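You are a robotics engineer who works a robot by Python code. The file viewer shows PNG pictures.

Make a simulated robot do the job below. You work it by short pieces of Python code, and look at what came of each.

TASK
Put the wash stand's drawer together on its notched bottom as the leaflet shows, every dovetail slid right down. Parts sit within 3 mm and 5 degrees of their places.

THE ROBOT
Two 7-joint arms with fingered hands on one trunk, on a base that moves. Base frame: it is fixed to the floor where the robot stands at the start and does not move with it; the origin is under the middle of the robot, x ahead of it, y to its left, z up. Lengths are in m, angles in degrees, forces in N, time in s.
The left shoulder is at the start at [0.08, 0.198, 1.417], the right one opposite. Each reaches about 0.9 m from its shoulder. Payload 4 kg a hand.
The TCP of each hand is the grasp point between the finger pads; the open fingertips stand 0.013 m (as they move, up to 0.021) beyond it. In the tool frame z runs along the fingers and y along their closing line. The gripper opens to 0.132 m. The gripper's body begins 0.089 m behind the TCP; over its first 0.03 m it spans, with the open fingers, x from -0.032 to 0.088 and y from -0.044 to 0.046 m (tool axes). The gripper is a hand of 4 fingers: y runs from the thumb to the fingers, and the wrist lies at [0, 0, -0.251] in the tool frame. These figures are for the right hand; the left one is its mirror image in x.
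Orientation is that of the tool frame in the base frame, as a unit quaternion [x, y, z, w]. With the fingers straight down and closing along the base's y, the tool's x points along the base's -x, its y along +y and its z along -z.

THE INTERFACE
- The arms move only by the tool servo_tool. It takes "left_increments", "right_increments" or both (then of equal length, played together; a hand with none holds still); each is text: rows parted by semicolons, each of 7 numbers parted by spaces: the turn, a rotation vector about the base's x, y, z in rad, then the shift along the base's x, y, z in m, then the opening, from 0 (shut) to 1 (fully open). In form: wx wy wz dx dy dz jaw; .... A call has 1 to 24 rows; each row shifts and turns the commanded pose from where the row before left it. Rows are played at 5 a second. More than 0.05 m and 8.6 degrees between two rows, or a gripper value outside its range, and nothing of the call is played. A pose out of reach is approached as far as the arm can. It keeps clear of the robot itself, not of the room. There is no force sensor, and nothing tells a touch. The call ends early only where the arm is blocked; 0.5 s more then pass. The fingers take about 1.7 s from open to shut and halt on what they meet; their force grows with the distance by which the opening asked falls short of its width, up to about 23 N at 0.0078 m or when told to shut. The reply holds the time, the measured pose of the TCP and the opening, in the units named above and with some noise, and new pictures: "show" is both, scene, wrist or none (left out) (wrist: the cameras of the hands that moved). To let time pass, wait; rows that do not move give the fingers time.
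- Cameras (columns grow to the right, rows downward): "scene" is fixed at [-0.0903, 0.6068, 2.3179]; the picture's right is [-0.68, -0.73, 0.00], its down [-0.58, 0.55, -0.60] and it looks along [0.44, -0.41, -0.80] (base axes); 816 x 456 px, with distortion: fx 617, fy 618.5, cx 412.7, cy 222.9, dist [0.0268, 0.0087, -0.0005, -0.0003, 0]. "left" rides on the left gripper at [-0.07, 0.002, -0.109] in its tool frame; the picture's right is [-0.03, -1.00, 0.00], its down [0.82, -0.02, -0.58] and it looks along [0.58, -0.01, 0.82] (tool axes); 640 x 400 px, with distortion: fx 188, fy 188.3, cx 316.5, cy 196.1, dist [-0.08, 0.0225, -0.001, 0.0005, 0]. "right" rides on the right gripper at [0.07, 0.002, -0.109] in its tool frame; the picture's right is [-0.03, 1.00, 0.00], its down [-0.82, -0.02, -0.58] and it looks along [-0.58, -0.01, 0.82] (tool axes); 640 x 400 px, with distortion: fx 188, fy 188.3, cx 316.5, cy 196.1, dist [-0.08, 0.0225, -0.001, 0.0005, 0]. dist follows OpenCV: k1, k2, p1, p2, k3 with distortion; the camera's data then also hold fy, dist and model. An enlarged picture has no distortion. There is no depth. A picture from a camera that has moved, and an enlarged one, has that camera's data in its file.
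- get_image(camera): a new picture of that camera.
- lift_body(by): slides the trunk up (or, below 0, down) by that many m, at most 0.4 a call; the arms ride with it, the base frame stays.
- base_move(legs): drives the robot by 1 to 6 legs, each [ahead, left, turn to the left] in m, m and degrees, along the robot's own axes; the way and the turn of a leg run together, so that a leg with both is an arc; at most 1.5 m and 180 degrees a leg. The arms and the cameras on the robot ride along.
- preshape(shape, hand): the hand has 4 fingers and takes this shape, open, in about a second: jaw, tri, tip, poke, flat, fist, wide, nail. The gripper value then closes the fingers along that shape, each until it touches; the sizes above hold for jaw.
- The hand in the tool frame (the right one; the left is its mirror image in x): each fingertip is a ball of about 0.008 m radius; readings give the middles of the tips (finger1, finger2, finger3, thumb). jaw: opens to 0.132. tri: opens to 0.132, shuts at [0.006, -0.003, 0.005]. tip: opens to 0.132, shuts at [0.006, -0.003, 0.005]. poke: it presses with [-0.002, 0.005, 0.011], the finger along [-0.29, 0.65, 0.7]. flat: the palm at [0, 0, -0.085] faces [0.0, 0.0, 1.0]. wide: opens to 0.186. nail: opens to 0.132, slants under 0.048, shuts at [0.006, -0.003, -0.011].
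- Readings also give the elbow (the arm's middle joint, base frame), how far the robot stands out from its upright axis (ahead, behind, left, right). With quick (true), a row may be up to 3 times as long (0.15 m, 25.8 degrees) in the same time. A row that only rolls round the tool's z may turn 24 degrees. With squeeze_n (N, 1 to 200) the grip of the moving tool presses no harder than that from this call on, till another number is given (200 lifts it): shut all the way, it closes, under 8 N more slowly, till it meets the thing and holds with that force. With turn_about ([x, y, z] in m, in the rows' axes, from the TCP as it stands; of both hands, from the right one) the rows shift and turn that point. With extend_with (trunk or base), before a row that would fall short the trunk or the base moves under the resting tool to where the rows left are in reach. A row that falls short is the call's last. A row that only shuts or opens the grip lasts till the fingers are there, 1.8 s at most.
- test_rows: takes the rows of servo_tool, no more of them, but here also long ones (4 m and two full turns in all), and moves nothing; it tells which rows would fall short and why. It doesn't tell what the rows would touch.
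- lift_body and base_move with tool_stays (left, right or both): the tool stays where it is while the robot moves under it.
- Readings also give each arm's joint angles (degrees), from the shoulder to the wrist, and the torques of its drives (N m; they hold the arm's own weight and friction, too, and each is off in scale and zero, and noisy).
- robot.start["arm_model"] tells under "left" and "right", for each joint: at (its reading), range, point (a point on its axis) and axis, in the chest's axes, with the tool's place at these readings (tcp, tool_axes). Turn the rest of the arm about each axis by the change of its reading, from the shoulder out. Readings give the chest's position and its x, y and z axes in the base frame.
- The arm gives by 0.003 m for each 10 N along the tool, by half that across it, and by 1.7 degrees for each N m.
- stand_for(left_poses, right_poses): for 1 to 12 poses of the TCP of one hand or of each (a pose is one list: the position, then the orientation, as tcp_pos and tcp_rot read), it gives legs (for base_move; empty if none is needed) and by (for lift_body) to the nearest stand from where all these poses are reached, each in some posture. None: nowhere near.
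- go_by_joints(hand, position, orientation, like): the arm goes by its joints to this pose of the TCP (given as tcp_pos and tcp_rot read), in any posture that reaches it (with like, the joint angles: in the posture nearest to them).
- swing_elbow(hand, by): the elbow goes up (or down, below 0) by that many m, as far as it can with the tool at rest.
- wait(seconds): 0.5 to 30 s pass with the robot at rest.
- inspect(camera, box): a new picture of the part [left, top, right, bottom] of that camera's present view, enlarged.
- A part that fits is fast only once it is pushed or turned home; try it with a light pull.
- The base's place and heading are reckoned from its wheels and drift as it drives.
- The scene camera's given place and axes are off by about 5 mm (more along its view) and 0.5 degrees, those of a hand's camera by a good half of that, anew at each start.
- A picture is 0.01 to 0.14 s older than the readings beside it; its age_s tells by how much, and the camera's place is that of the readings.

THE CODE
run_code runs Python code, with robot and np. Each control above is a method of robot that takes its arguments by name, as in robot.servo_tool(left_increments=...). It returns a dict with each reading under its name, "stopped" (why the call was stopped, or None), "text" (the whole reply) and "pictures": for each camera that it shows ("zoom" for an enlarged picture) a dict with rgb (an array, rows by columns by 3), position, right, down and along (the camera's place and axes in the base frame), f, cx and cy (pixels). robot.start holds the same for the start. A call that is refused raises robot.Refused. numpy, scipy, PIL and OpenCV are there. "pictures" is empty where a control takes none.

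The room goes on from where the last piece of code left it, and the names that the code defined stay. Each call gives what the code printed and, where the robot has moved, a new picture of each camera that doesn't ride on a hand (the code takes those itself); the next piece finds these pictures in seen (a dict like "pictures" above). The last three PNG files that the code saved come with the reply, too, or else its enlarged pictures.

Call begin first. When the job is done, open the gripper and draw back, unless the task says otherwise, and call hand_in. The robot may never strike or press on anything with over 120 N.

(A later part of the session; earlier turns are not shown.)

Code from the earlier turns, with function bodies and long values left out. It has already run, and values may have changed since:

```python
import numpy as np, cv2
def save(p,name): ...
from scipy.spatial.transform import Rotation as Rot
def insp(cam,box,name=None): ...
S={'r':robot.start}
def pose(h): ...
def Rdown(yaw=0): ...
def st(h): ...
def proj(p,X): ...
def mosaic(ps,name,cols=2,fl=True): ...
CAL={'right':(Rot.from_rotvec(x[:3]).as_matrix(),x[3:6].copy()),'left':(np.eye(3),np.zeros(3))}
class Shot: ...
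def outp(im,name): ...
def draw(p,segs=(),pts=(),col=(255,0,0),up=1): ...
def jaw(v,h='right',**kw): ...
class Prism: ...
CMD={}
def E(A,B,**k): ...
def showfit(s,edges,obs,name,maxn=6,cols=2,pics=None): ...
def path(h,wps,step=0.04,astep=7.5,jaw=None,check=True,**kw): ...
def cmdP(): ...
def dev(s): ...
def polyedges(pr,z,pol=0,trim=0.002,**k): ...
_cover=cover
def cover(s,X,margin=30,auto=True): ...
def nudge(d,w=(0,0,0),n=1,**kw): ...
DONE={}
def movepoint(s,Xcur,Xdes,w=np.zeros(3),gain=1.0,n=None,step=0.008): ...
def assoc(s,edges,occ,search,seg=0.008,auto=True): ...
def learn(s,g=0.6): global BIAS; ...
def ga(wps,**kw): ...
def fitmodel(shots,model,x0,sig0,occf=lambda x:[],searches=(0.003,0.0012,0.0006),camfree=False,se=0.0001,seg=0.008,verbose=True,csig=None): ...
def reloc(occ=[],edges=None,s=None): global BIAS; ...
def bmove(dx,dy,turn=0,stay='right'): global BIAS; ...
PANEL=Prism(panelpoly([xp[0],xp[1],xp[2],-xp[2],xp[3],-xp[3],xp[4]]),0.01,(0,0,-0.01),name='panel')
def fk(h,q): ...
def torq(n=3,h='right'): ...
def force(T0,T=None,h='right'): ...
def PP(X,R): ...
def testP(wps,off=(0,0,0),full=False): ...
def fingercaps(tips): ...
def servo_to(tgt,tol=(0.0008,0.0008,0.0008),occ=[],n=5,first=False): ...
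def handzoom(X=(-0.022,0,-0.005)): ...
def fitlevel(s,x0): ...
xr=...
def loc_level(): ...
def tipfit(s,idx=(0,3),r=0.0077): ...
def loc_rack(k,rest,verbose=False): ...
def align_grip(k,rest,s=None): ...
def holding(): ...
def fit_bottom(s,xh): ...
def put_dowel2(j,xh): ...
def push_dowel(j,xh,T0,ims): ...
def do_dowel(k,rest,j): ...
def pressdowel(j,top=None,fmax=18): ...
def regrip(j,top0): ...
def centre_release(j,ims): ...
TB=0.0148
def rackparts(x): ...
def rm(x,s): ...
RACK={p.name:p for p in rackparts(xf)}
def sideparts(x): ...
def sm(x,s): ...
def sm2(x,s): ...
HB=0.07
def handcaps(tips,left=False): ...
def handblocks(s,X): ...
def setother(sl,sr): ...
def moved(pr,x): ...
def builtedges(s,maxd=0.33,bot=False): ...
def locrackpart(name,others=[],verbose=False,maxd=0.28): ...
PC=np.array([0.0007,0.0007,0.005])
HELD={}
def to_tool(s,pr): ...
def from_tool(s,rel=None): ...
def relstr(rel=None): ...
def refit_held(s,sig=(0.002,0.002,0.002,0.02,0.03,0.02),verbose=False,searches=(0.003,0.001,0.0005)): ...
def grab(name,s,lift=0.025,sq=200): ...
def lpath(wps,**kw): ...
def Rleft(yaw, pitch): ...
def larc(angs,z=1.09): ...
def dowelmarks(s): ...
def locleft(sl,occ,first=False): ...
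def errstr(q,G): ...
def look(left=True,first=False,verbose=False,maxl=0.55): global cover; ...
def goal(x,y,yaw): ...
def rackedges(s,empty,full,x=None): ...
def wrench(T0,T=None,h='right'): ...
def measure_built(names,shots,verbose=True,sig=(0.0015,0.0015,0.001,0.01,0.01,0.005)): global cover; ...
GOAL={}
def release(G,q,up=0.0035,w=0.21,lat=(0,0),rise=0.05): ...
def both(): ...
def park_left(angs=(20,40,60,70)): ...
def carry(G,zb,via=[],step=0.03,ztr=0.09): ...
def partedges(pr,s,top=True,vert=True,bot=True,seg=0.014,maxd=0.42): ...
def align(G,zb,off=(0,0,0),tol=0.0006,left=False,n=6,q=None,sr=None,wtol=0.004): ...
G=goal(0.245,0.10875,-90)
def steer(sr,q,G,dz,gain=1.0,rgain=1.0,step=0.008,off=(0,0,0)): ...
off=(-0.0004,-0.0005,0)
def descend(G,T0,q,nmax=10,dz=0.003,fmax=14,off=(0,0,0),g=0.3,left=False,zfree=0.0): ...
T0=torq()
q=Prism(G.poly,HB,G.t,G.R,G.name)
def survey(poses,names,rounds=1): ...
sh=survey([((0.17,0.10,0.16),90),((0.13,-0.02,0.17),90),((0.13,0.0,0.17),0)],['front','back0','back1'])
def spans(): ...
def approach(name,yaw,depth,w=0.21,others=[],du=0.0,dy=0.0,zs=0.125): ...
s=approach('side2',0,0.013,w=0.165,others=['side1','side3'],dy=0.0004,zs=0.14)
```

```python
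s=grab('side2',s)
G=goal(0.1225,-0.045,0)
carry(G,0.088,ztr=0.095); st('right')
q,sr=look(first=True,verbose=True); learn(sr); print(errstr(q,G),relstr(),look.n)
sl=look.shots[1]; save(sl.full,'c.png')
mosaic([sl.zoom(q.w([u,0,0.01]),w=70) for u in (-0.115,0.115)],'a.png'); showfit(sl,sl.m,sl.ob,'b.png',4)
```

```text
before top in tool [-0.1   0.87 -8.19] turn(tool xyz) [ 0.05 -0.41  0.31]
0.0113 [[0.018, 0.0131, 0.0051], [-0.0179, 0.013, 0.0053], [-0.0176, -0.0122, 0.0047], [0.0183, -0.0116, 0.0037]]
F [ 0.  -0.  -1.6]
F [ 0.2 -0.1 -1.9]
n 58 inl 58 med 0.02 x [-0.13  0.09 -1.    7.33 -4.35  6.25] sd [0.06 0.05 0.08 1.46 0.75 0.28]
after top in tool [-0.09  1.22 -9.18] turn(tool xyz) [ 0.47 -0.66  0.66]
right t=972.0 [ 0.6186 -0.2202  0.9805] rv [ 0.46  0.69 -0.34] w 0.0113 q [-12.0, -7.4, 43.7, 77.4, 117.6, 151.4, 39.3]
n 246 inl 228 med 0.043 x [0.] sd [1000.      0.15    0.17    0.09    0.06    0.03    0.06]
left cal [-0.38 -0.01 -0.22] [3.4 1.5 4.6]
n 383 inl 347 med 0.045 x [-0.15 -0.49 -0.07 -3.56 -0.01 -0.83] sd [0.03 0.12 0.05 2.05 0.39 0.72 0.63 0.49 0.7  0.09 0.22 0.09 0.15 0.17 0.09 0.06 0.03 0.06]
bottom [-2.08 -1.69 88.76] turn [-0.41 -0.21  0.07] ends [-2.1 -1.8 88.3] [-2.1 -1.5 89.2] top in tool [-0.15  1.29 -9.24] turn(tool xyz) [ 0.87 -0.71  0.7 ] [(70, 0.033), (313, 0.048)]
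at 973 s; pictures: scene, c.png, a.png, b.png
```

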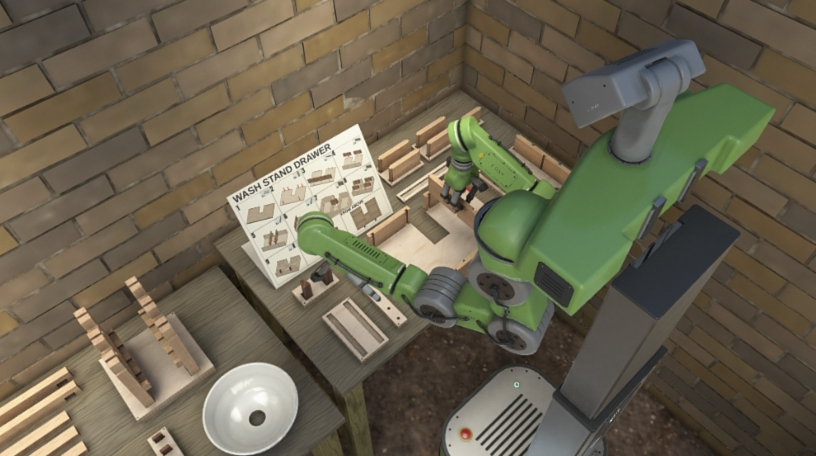

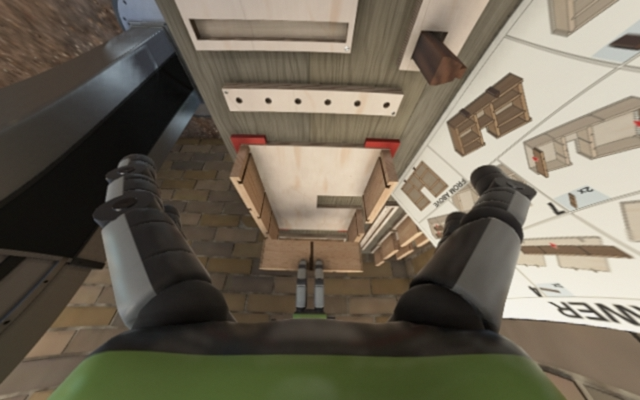

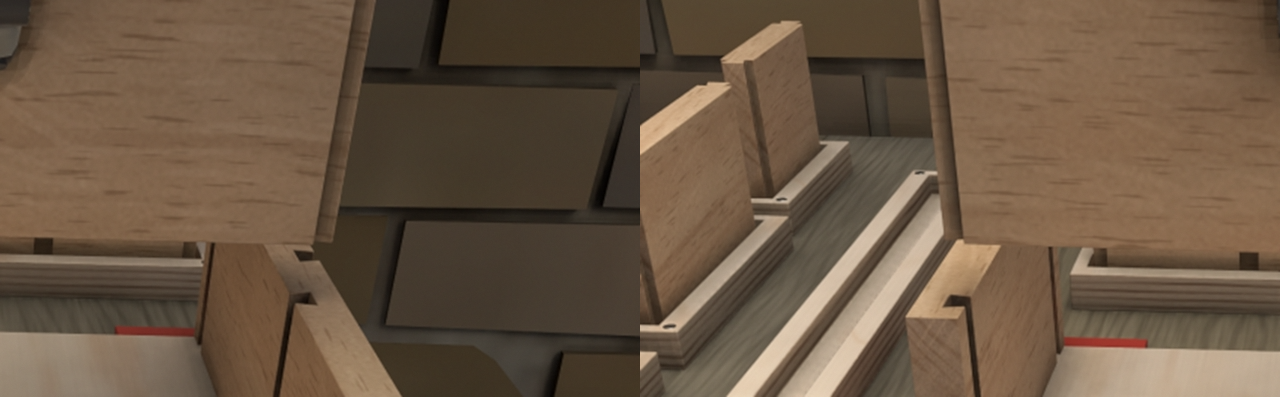

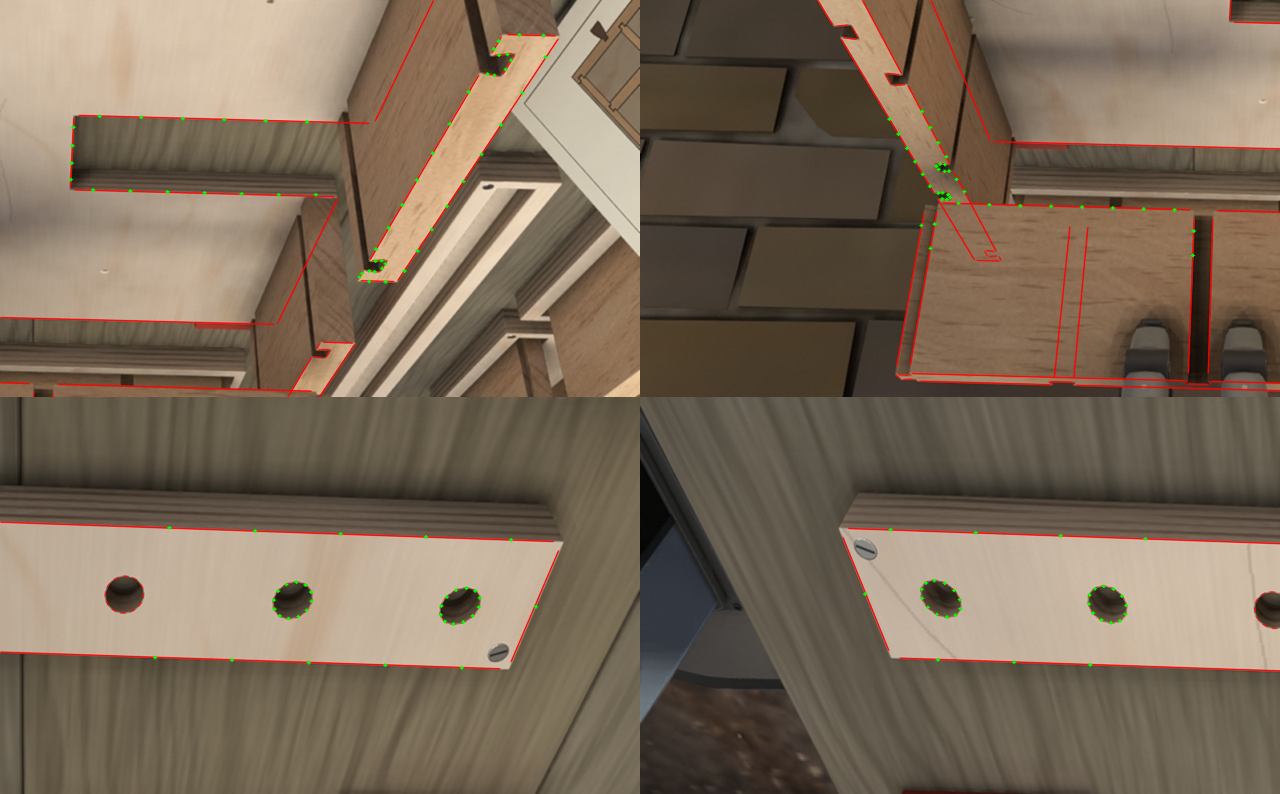

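```python
def locleft(sl,occ,first=False):
    m=builtedges(sl,0.62)+rackedges(sl,range(6),[],xr)
    fitmodel([sl],lambda x,s:m,[0],[1],occf=lambda x:list(DONE.values())+list(RACK.values())+occ,searches=(0.008,0.004,0.0015,0.0006) if first else (0.003,0.001),camfree=True,csig=[0.008]*3+[0.004]*3 if first else [0.003]*3+[0.002]*3,verbose=False)
    sl.m=m; sl.ob=fitmodel.OB[0]
    if first:
        dR,dt=CAL['left']; CAL['left']=(dR@(sl.R0.T@sl.R),dt+dR@(sl.R0.T@(sl.t-sl.t0)))
JOB={}
def setjob(G,Ls,hosts):
    """hosts: names at the part's local -x and +x ends"""
    JOB.clear(); JOB.update(G=G,Ls=Ls,hosts=hosts)
def mouths():
    G=JOB['G']; o=[]
    for sg,h in zip((-1,1),JOB['hosts']):
        if h is None: o.append(None); continue
        gh=GOAL[h]; u=(G.w([sg*JOB['Ls']/2,0,HB])-gh.t)@gh.R; sy=np.sign(u[1]); u[1]=sy*TB/2
        n=DONE[h].R@[0,sy,0]; o.append((DONE[h].w(u),n,G.R[:,1]))
    return o
def enderr(q,z=0):
    o=[]
    for sg,m in zip((-1,1),mouths()):
        if m is None: o.append(np.zeros(3)); continue
        d=q.w([sg*JOB['Ls']/2,0,z])-m[0]; o.append(np.array([d@m[1],d@m[2],d[2]]))
    return np.array(o)
def rollof(q): return np.degrees(np.arcsin((q.R[:,2]@JOB['G'].R[:,1])))
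def estr(q): e=enderr(q)*1000; return 'A gap %.2f lat %.2f z %.2f | B gap %.2f lat %.2f z %.2f | lean %.2f'%(*e[0],*e[1],rollof(q))
def want(first,gap,z1,z2,lat=(0,0)):
    M=mouths(); zs=[z1,z2] if first==0 else [z2,z1]
    P=[M[i][0]+M[i][2]*lat[i]+[0,0,zs[i]] for i in range(2)]; P[first]=P[first]+M[first][1]*gap
    x=P[1]-P[0]; x/=np.linalg.norm(x); y=np.cross([0,0,1],x); y/=np.linalg.norm(y); R=np.c_[x,y,np.cross(x,y)]
    return Prism(HELD['poly'],HB,P[first]+x*JOB['Ls']/2*(1 if first==0 else -1),R,HELD['name'])
def correct(sr,q,D,piv,g=0.55,gz=1.0,groll=None,gyaw=None,gpitch=None,step=0.004):
    w=q.R.T@Rot.from_matrix(D.R@q.R.T).as_rotvec(); dflt=np.where(np.abs(w)<np.radians(0.5),0.45,0.85)
    for k,v in ((0,groll),(1,gpitch),(2,gyaw)):
        if v is not None: dflt[k]=v
    w=q.R@(w*dflt); X=q.w(piv); d=D.w(piv)-X; d[:2]*=g if np.linalg.norm(d[:2])<0.0018 else max(g,0.85); d[2]*=gz
    movepoint(sr,X,X+d,w,step=step)
def peek(name='a.png',w=60):
    sl=Shot('left',0); M=[m for m in mouths() if m is not None]; mosaic([sl.zoom(m[0],w=w) for m in M[::-1]],name)
setjob(G,0.2292,['front','back0']); print(estr(q))
first=0; pv=[-JOB['Ls']/2,0,0]
correct(sr,q,want(first,0.0006,0.003,0.009),pv)
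for i in range(5):
    q,sr=look(left=(i in(0,))); print(estr(q),look.n); e=enderr(q)
    if abs(e[0,0]-0.0006)<0.0004 and abs(e[0,1])<0.0003 and abs(e[1,1])<0.001 and e[0,2]<0.003: break
    correct(sr,q,want(first,0.0006,0.002,0.008),pv,gz=0.6)
peek()
```

```text
A gap -1.98 lat -1.88 z 18.04 | B gap 2.20 lat -1.25 z 19.10 | lean 0.41
A gap 0.21 lat 0.83 z 2.66 | B gap 0.11 lat 0.96 z 6.96 | lean 0.09 [(73, 0.032), (309, 0.053)]
A gap 0.36 lat 1.07 z 2.44 | B gap -0.03 lat 1.35 z 6.93 | lean -0.09 [(73, 0.022)]
A gap 0.60 lat -0.28 z 1.59 | B gap -0.25 lat 0.05 z 7.22 | lean 0.35 [(73, 0.021)]
at 976 s; pictures: scene, a.png
```

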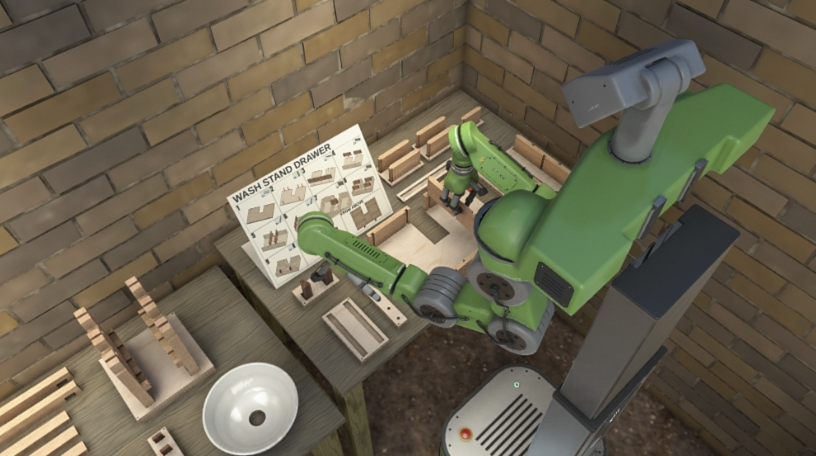

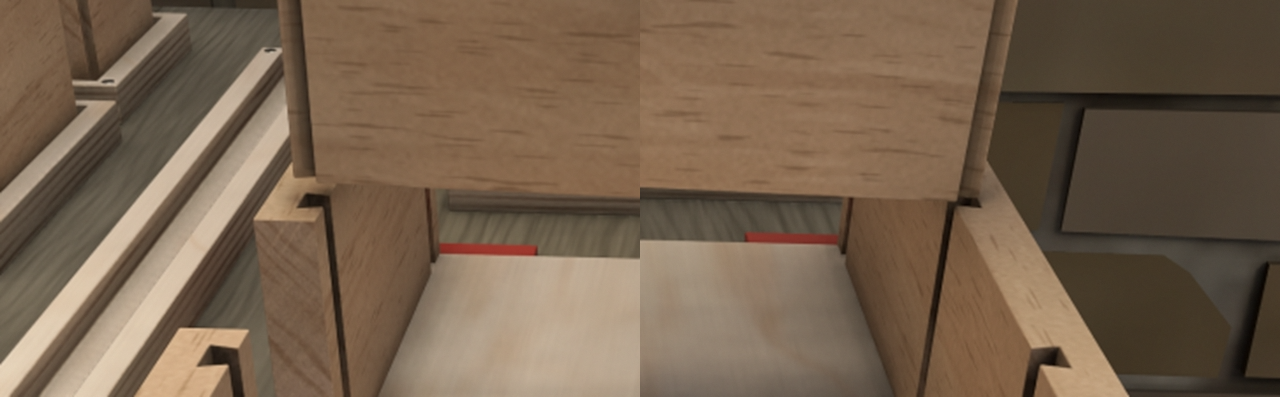

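```python
T0=torq()
nudge((0,0.0001,-0.0045)); W=wrench(T0); q,sr=look(); print(estr(q),look.n,W.round(2),relstr()); peek()
```

```text
A gap 0.34 lat -0.95 z -2.03 | B gap 0.02 lat -0.86 z 3.44 | lean 1.03 [(72, 0.044), (310, 0.048)] [ 0.28  0.15  0.04 -0.01  0.05 -0.02] top in tool [-0.06  1.28 -9.32] turn(tool xyz) [ 1.35 -0.7   0.76]
at 980 s; pictures: scene, a.png
```

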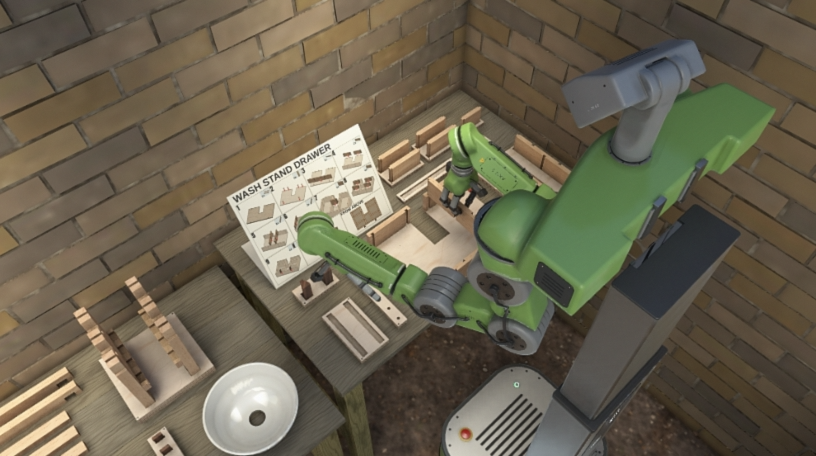

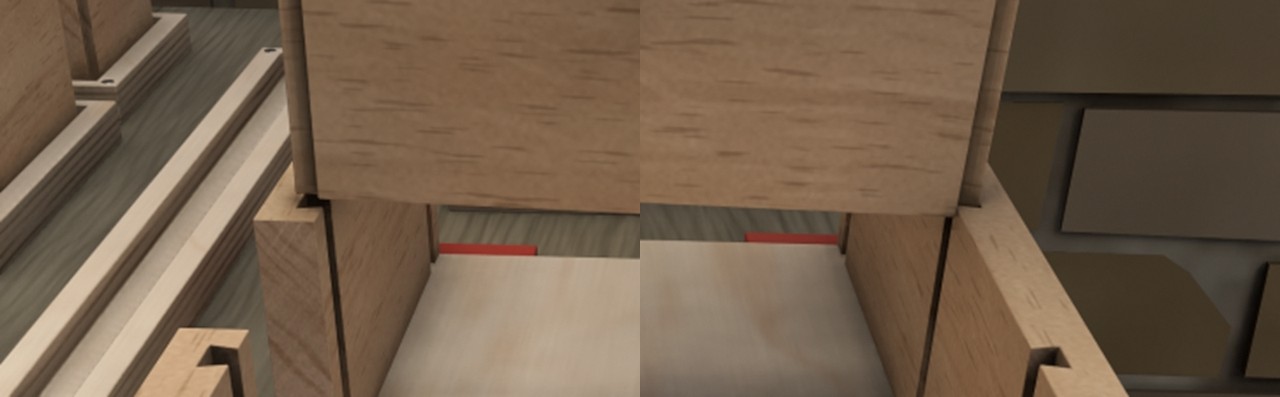

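```python
ims=[]
for u in (-0.055,0.0,0.055,0.112):
    p=cover(sr,q.w([u,0,0.06]),margin=60); im=draw(p,[(e['A'],e['B']) for e in sr.m],[o[4] for o in sr.ob if o[3] is p],up=2); c=proj(p,q.w([u,0,0.065]))[0]*2
    x0=int(np.clip(c[0]-250,0,780)); y0=int(np.clip(c[1]-250,0,294)); ims.append(im[y0:y0+500,x0:x0+500])
mosaic(ims,'a.png',cols=2); print(look.sd*1000)
```

```text
[0.03234089 0.09765462 0.04327786 1.91143502 0.35131345 0.64331462]
at 980 s; pictures: a.png
```

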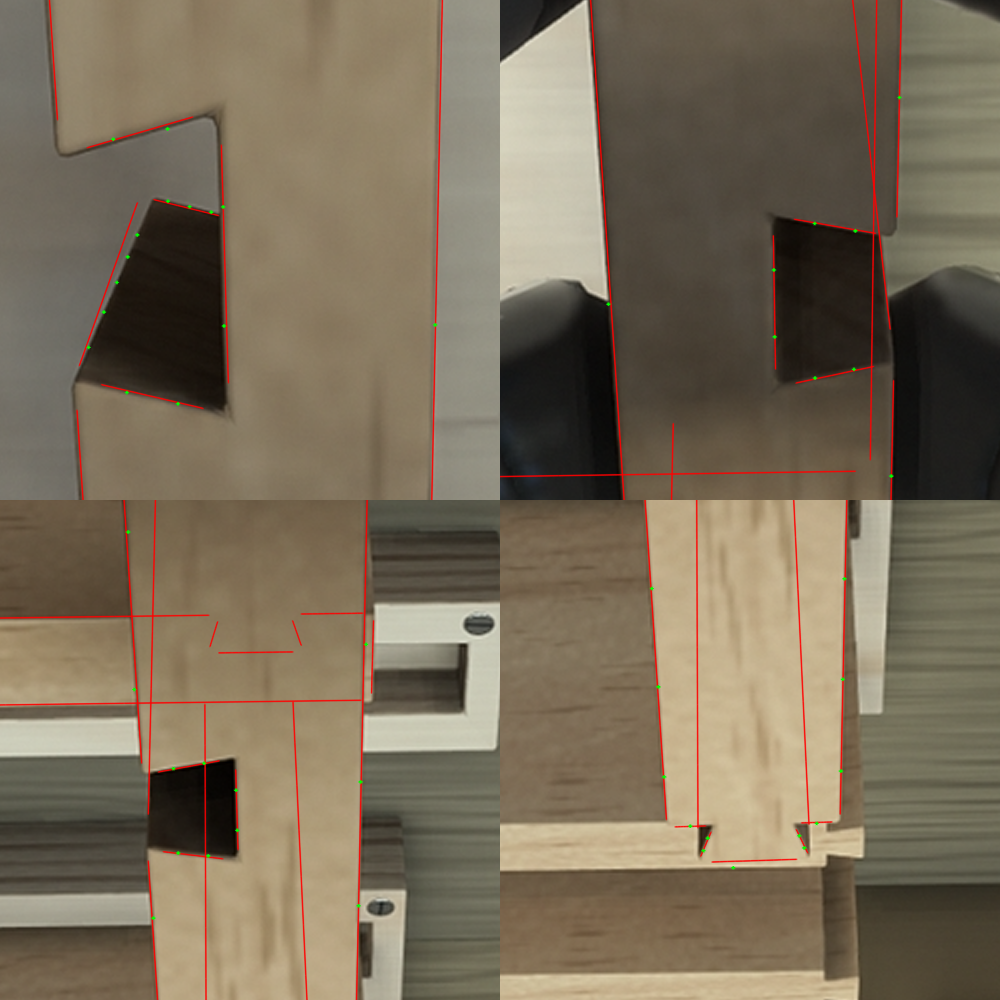

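```python
def partedges(pr,s,top=True,vert=True,bot=True,seg=0.014,maxd=0.42,dh=0.0):
    o=polyedges(pr,pr.h,trim=0.0012,seg=seg,maxd=maxd) if top else []
    c=(s.t0-pr.t0)@pr.R0 if hasattr(pr,'t0') else (s.t0-pr.t)@pr.R
    a=pr.poly; b=np.roll(a,-1,0); e=b-a; L=np.linalg.norm(e,axis=1); nrm=np.c_[e[:,1],-e[:,0]]/L[:,None]
    dist=np.linalg.norm(np.c_[c[:2]-a,np.full(len(a),c[2])],axis=1); facing=((c[:2]-a)*nrm).sum(1)/dist
    for i in range(len(a)):
        d=e[i]/L[i]; near=s.cam=='right' and np.linalg.norm(c[:2]-a[i])<0.04
        if bot and facing[i]>0.08 and L[i]>0.012:
            o.append(E(pr.w([*(a[i]+d*0.002),dh]),pr.w([*(b[i]-d*0.002),dh]),own=pr.name,seg=seg,maxd=maxd,kind='bot'))
        elif bot and facing[i]>0.008 and L[i]<0.016 and near:
            o.append(E(pr.w([*(a[i]+d*L[i]*0.15),dh]),pr.w([*(b[i]-d*L[i]*0.15),dh]),own=pr.name,seg=0.0018,kind='bot',pol=1,tw=pr.R@np.r_[nrm[i],0],minG=0.04))
        convex=e[i-1][0]*e[i][1]-e[i-1][1]*e[i][0]>0
        if vert and convex and max(facing[i],facing[i-1])>(0.03 if near else 0.08):
            o.append(E(pr.w([*a[i],0.004]),pr.w([*a[i],pr.h-0.003]),own=pr.name,seg=0.005 if near else 0.011,maxd=maxd,kind='vert',minG=0.04 if near else 0.02,smax=0.002))
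    return o
def look(left=True,first=False,verbose=False,maxl=0.55):
    sr=Shot(); q0=from_tool(sr); shots=[sr]
    wr=builtedges(sr,0.30)
    fitmodel([sr],lambda x,s:wr,[0],[1],occf=lambda x:list(DONE.values())+[q0],searches=(0.003,0.001),camfree=True,verbose=False)
    q0=refit_held(sr,searches=(0.002,0.0008))
    W={'right':wr}
    if left:
        sl=Shot('left',settle=0); setother(sl,sr); locleft(sl,[q0],first); shots.append(sl); W['left']=sl.m
    def cov(s,X,margin=30,auto=True): return _cover(s,X,margin,auto and s in shots)
    global cover
    old=cover; cover=cov
    try:
        m=lambda x,s: W[s.cam]+partedges(moved(q0,x[:6]),s,maxd=0.42 if s.cam=='right' else maxl,dh=x[6] if s.cam=='left' else 0)
        x,sd=fitmodel(shots,m,np.zeros(7),[0.002]*3+[0.01]*3+[0.001],occf=lambda x:list(DONE.values())+[moved(q0,x[:6])]+([] if not left else list(RACK.values())),searches=(0.0012,0.0006),camfree=True,verbose=verbose)
    finally: cover=old
    q=moved(q0,x[:6]); q=Prism(q.poly,q.h,q.t,q.R,q.name); HELD['rel']=to_tool(sr,q)
    for s,o in zip(shots,fitmodel.OB): s.m=m(x,s); s.ob=o
    look.shots=shots; look.sd=sd; look.dh=x[6]; look.n=[(len(o),round(float(np.median(np.abs(r)))*1000,3)) for o,r in zip(fitmodel.OB,fitmodel.res)]
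    return q,sr
q,sr=look(verbose=True); print(estr(q),relstr())
q,sr=look(left=False,verbose=True); print(estr(q),relstr())
p=cover(sr,q.w([-0.055,0,0.06]),margin=60); outp(draw(p,[(e['A'],e['B']) for e in sr.m],[o[4] for o in sr.ob if o[3] is p],up=2),'a.png')
```

```text
n 392 inl 363 med 0.049 x [-0.13 -0.14  0.33 -0.25  0.62 -0.34  0.25] sd [0.03 0.08 0.04 1.16 0.35 0.58 0.04 0.48 0.49 0.52 0.08 0.16 0.1  0.17 0.18 0.1  0.06 0.03 0.06]
A gap 0.36 lat -0.23 z -2.08 | B gap 0.01 lat -0.20 z 3.42 | lean 0.29 top in tool [-0.13  1.27 -9.23] turn(tool xyz) [ 0.67 -0.75  0.75]
n 80 inl 78 med 0.019 x [ 0.04  0.02  0.01  0.01  0.17  0.28 -0.  ] sd [0.24 0.39 0.63 1.44 1.15 0.78 1.   0.97 0.9  0.72 0.29 0.44 0.63]
A gap 0.65 lat -0.16 z -2.52 | B gap -0.28 lat 0.04 z 3.06 | lean 0.28 top in tool [-0.13  1.25 -9.2 ] turn(tool xyz) [ 0.57 -0.77  0.73]
at 981 s; pictures: scene, a.png
```

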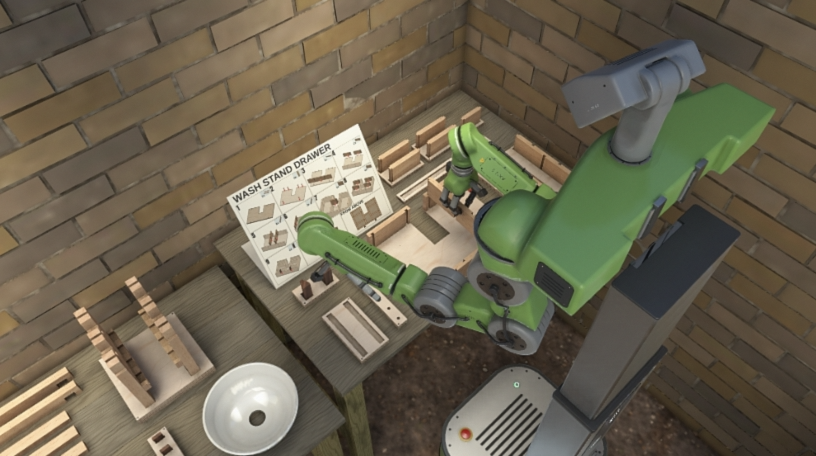

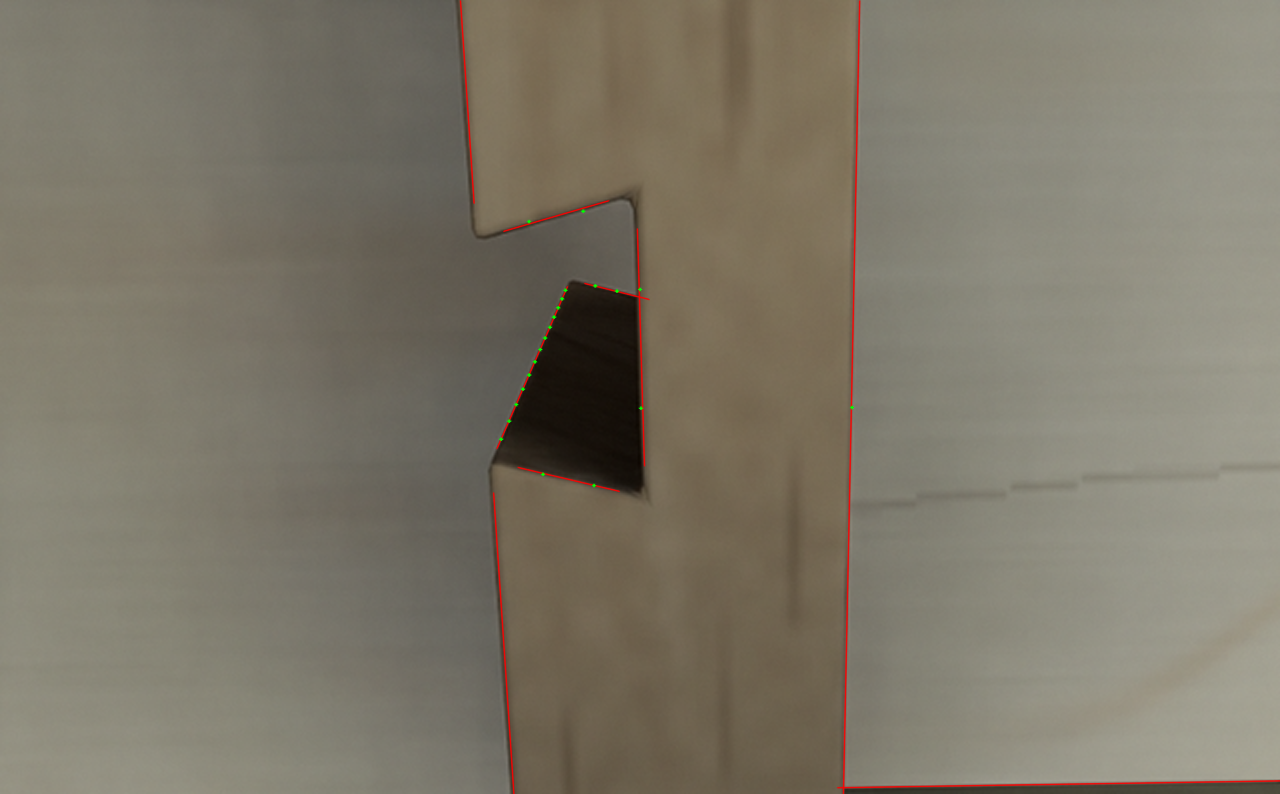

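```python
nudge((-0.0007,0.0001,-0.0015)); q,sr=look(); print(estr(q),wrench(T0).round(2))
for i in range(3):
    e=enderr(q)
    if e[1,0]>0.0003 and abs(e[1,1])<0.0004: break
    D=want(0,0.0,e[0,2],e[1,2]); D.t=D.t+D.R[:,0]*(enderr(D)[1,0]-0.0007)
    correct(sr,q,D,[JOB['Ls']/2,0,0],g=0.6,groll=0.3); q,sr=look(); print(estr(q),wrench(T0).round(2))
peek()
```

```text
A gap 0.15 lat -0.37 z -4.23 | B gap 0.22 lat -0.17 z 1.27 | lean 0.25 [ 0.44  0.18  0.15  0.    0.02 -0.01]
A gap -0.03 lat -0.39 z -4.05 | B gap 0.40 lat -1.53 z 1.44 | lean 0.05 [ 0.37  0.5   0.05  0.05 -0.03 -0.06]
A gap -0.26 lat -0.46 z -3.99 | B gap 0.65 lat -0.54 z 2.41 | lean 0.33 [ 0.32 -0.01  0.09  0.04  0.02 -0.01]
A gap 0.56 lat -0.05 z -3.80 | B gap -0.17 lat 0.58 z 2.68 | lean 0.15 [ 0.14 -0.16  0.18 -0.03  0.08  0.02]
at 989 s; pictures: scene, a.png
```

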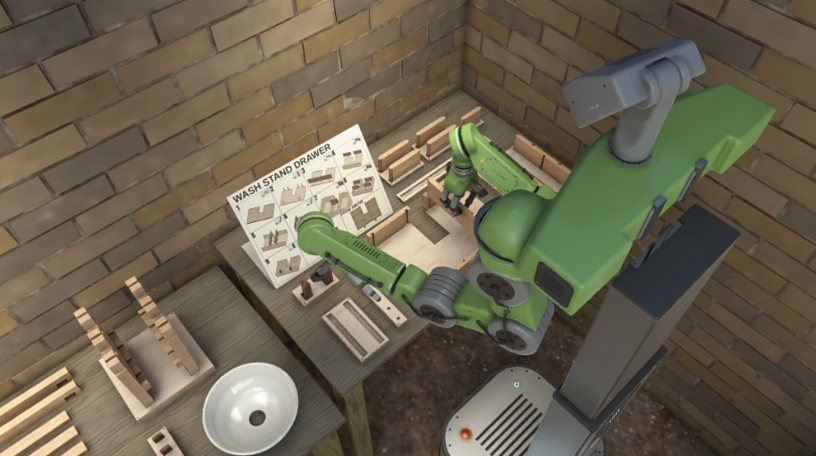

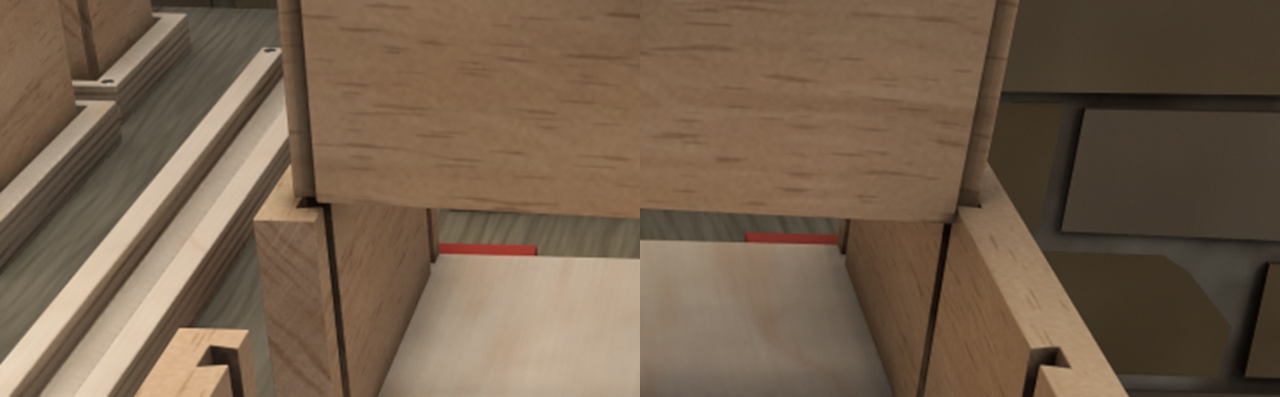

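```python
import inspect as _ins
q,sr=look(left=True); print(estr(q),look.n,'W',wrench(T0).round(1)); print(relstr()); peek('a.png',w=50)
```

```text
A gap 0.69 lat 0.02 z -3.80 | B gap -0.29 lat 0.64 z 2.86 | lean 0.19 [(80, 0.031), (310, 0.052)] W [ 0.1 -0.1  0.  -0.   0.   0. ]
top in tool [-0.14  1.32 -9.2 ] turn(tool xyz) [ 0.88 -0.75  0.61]
at 990 s; pictures: scene, a.png
```

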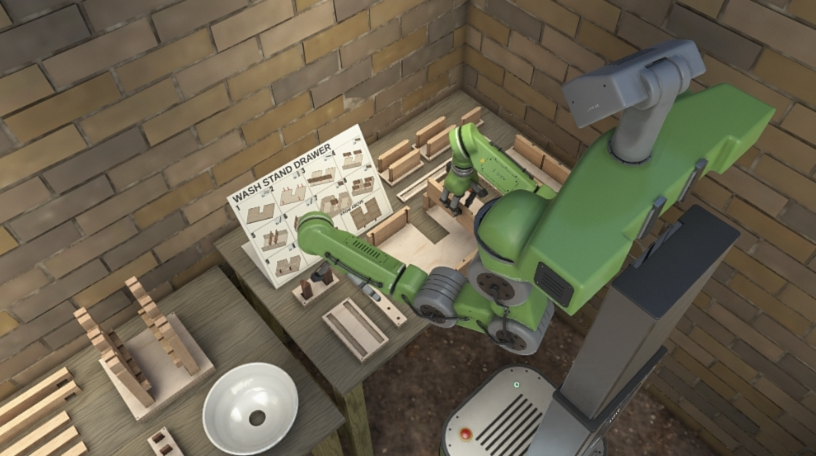

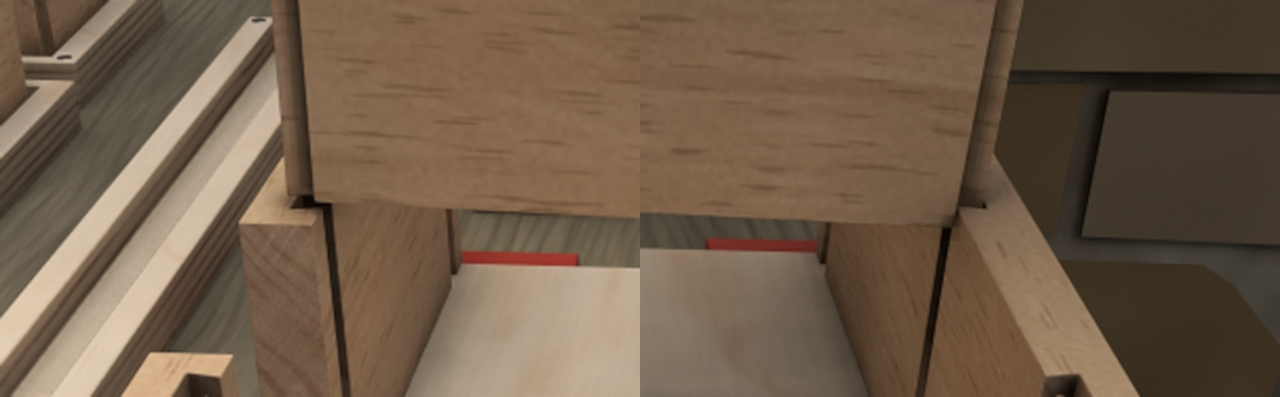

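```python
Ls=JOB['Ls']; G=JOB['G']
XA=q.w([-Ls/2,0,0])
movepoint(sr,XA,XA+[-0.0009,0,-0.0005],np.radians([0,0.2,-0.13]))
print('W',wrench(T0).round(1))
q,sr=look(left=True); print(estr(q),look.n); print(relstr()); peek('a.png',w=50)
```

```text
W [-0.6  0.4 -0.1 -0.1 -0.3 -0. ]
A gap -0.27 lat 0.03 z -5.43 | B gap 0.68 lat 1.04 z 1.27 | lean 0.07 [(82, 0.035), (306, 0.077)]
top in tool [-0.11  1.45 -9.07] turn(tool xyz) [ 1.06 -1.14  0.49]
at 992 s; pictures: scene, a.png
```

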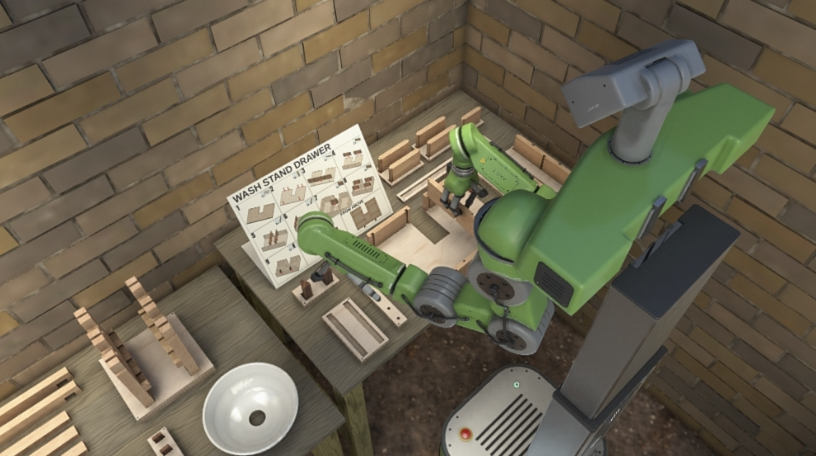

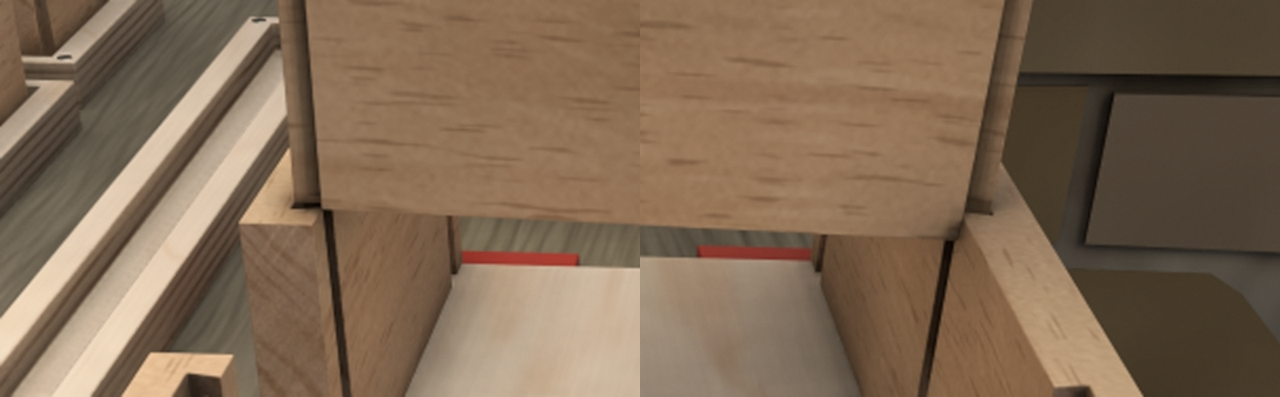

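```python
for i in range(3):
    e=enderr(q)
    if abs(e[1,1])<0.0003: break
    XA=q.w([-Ls/2,0,0]); movepoint(sr,XA,XA,np.array([0,0,-0.75*e[1,1]/Ls]))
    print('W',wrench(T0).round(1))
    q,sr=look(left=False); print(estr(q),look.n)
peek('a.png',w=50)
```

```text
W [ 0.7 -0.3  0.3 -0.1  0.2  0. ]
A gap -0.11 lat 0.12 z -5.20 | B gap 0.50 lat -0.03 z 0.73 | lean 0.19 [(81, 0.023)]
at 994 s; pictures: scene, a.png
```

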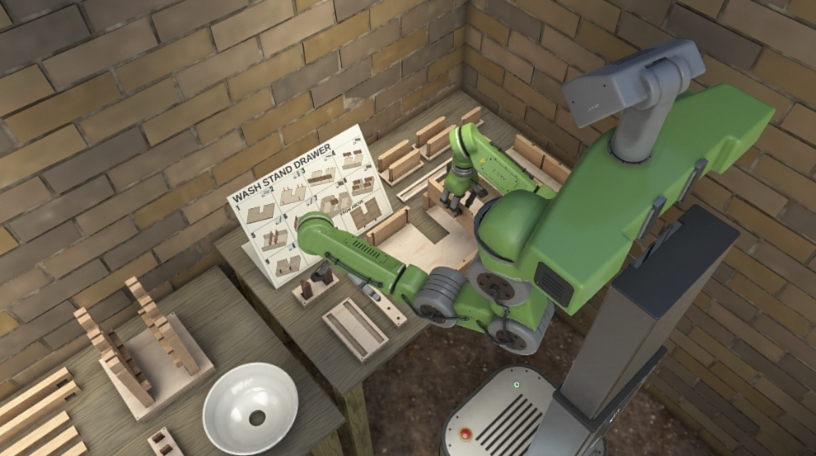

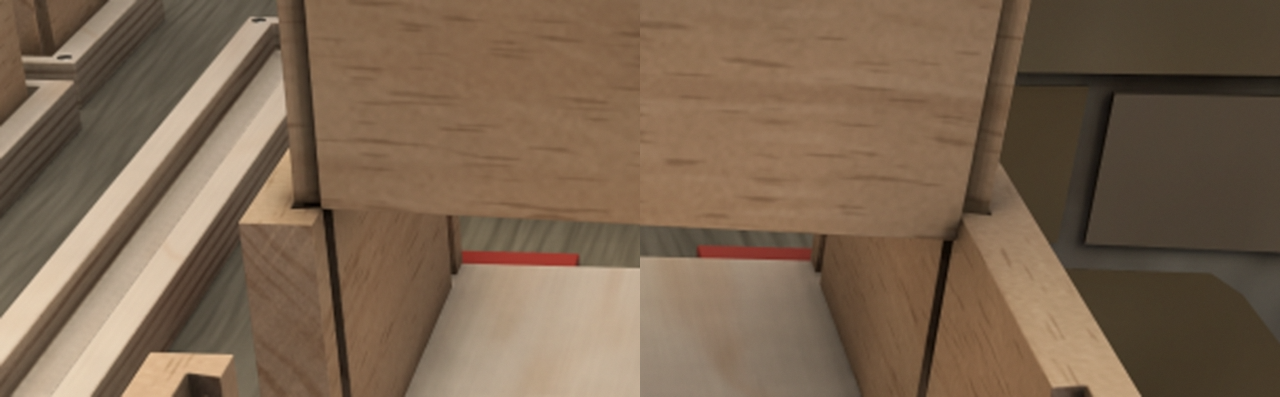

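```python
XA=q.w([-Ls/2,0,0]); movepoint(sr,XA,XA,np.radians([0,1.0,0]),n=3)
print('W',wrench(T0).round(1))
q,sr=look(left=True); print(estr(q),look.n); print(relstr()); peek('a.png',w=50)
```

```text
W [ 0.1 -0.1  0.2  0.1 -0.2 -0. ]
A gap -0.19 lat 0.03 z -6.02 | B gap 0.56 lat -0.32 z -1.45 | lean 0.27 [(83, 0.031), (307, 0.076)]
top in tool [-0.08  1.45 -9.14] turn(tool xyz) [ 0.98 -1.3   0.48]
at 996 s; pictures: scene, a.png
```

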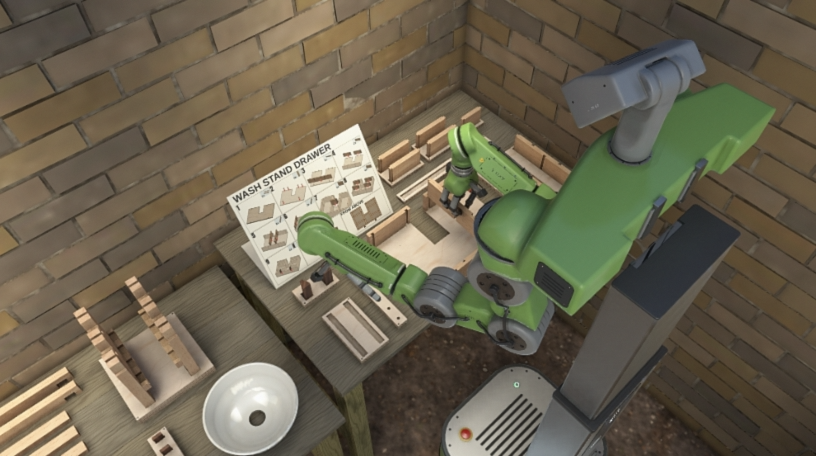

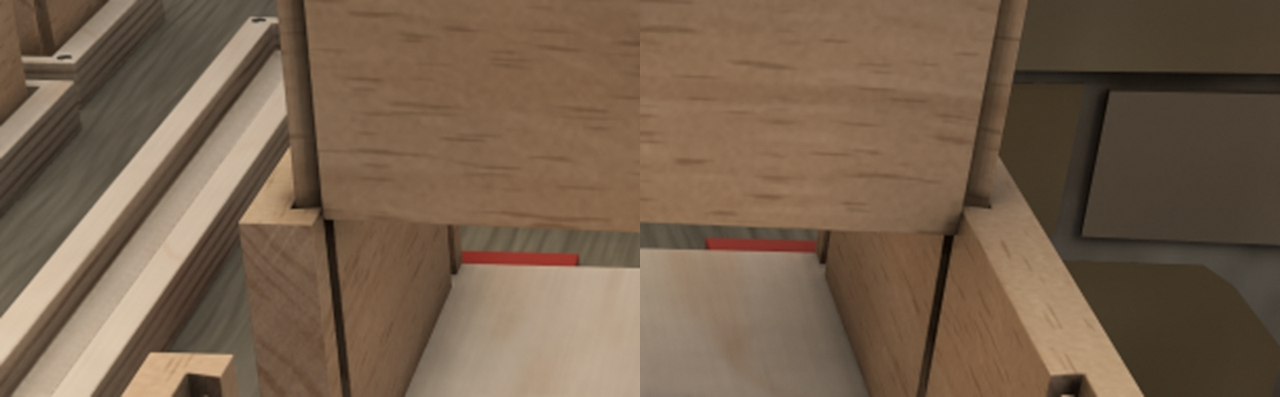

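```python
XA=q.w([-Ls/2,0,0]); movepoint(sr,XA,XA+[0.0002,0,-0.002],np.radians([0,0.9,0]),n=3)
print('W',wrench(T0).round(1))
q,sr=look(left=True); print(estr(q),look.n); print(relstr()); peek('a.png',w=50)
```

```text
W [-0.6 -0.8 -0.1  0.2 -0.5 -0. ]
A gap -1.27 lat -0.11 z -7.71 | B gap 1.64 lat -0.18 z -8.06 | lean 0.36 [(84, 0.029), (299, 0.058)]
top in tool [-0.1   1.53 -9.18] turn(tool xyz) [ 1.3  -1.13  0.51]
at 999 s; pictures: scene, a.png
```

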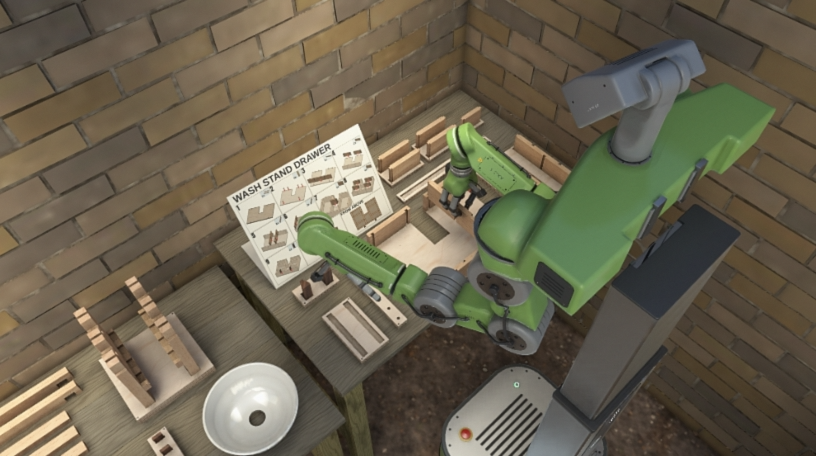

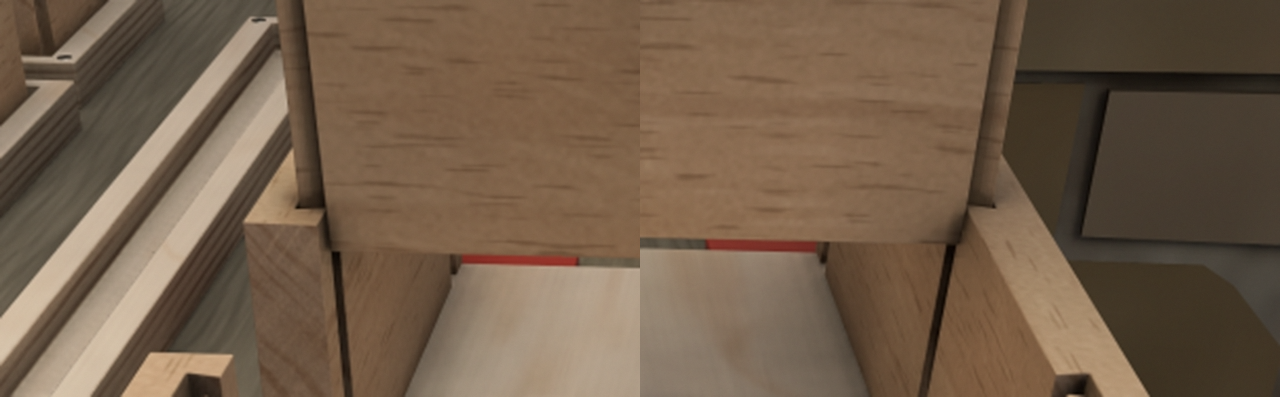

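```python
nudge((0.0009,0,-0.002)); q,sr=look(left=False); print(estr(q))
q,sr=descend(G,T0,q,nmax=5,dz=0.009,fmax=8,g=0.45)
print(estr(q)); peek('a.png',w=70)
```

```text
A gap 0.51 lat -0.03 z -8.85 | B gap -0.13 lat -0.13 z -10.11 | lean 0.14
top [ 0.66  0.1  51.77] turn [-0.21  0.36 -0.08] W [-0.8 -0.3 -0.2 -0.  -0.2  0. ] slip 9.2
top [ 0.01  0.16 42.92] turn [-0.37  0.32 -0.05] W [ 0.4 -1.1  0.4 -0.  -0.1  0. ] slip 9.2
top [ 0.45  0.06 34.22] turn [-0.25  0.47 -0.  ] W [-1.  -0.8  0.  -0.1 -0.1  0. ] slip 9.2
top [ 0.07  0.01 24.79] turn [-0.16  0.17 -0.08] W [ 0.5 -0.1 -0.1 -0.   0.   0. ] slip 9.2
top [ 0.16 -0.08 16.06] turn [-0.17 -0.05 -0.05] W [-0.2 -0.5 -0.4  0.  -0.1  0. ] slip 9.1
A gap 0.37 lat -0.24 z -54.34 | B gap 0.24 lat -0.07 z -53.91 | lean 0.17
at 1011 s; pictures: scene, a.png
```

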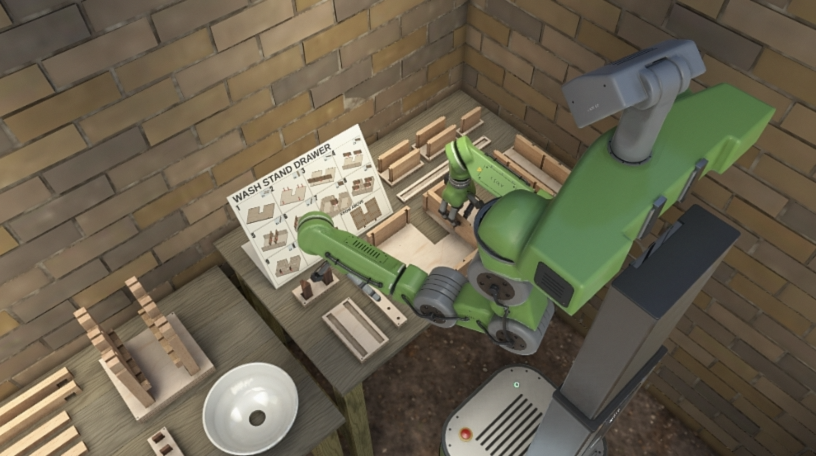

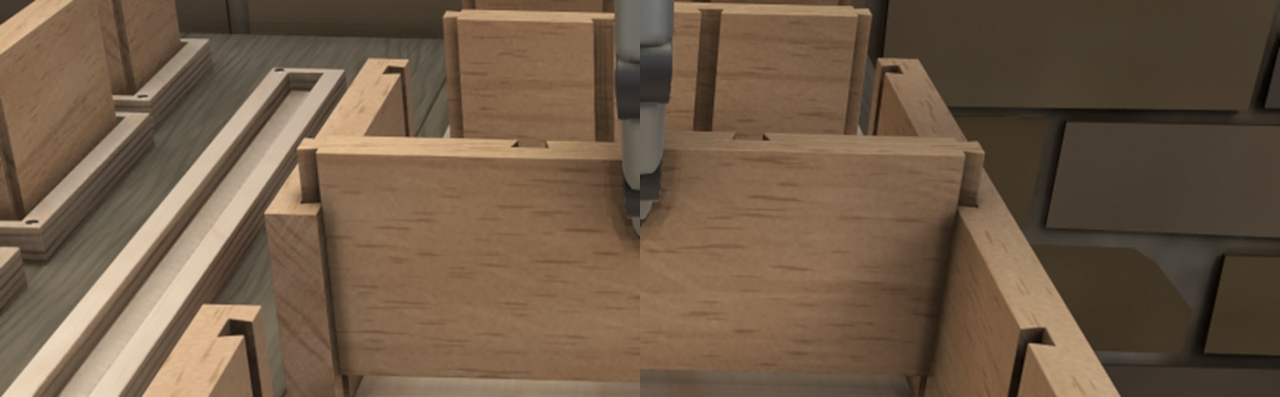

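```python
q,sr=descend(G,T0,q,nmax=2,dz=0.006,fmax=8,g=0.45)
q,sr=descend(G,T0,q,nmax=6,dz=0.0025,fmax=12,g=0.3)
print(estr(q)); peek('a.png',w=70)
```

```text
top [ 0.08 -0.1   9.84] turn [ 0.01 -0.06 -0.03] W [ 1.2 -1.2  0.2 -0.   0.   0. ] slip 9.1
top [ 0.16 -0.14  3.04] turn [0.04 0.13 0.01] W [-1.6 -1.9  0.2  0.1 -0.2  0. ] slip 9.1
top [ 0.22 -0.17  1.06] turn [ 0.01  0.3  -0.01] W [ 0.3 -0.8  0.4  0.   0.1  0. ] slip 9.1
top [-0.26  0.01  0.03] turn [ 0.05  0.02 -0.05] W [ 0.4 -1.4  2.7  0.   0.1  0. ] slip 9.3
top [-0.3  -0.07  0.01] turn [ 0.1   0.01 -0.05] W [-3.3 -1.4  9.6  0.  -0.2  0. ] slip 9.6
A gap -0.14 lat 0.09 z -70.28 | B gap 0.84 lat 0.26 z -70.08 | lean -0.10
at 1022 s; pictures: scene, a.png
```

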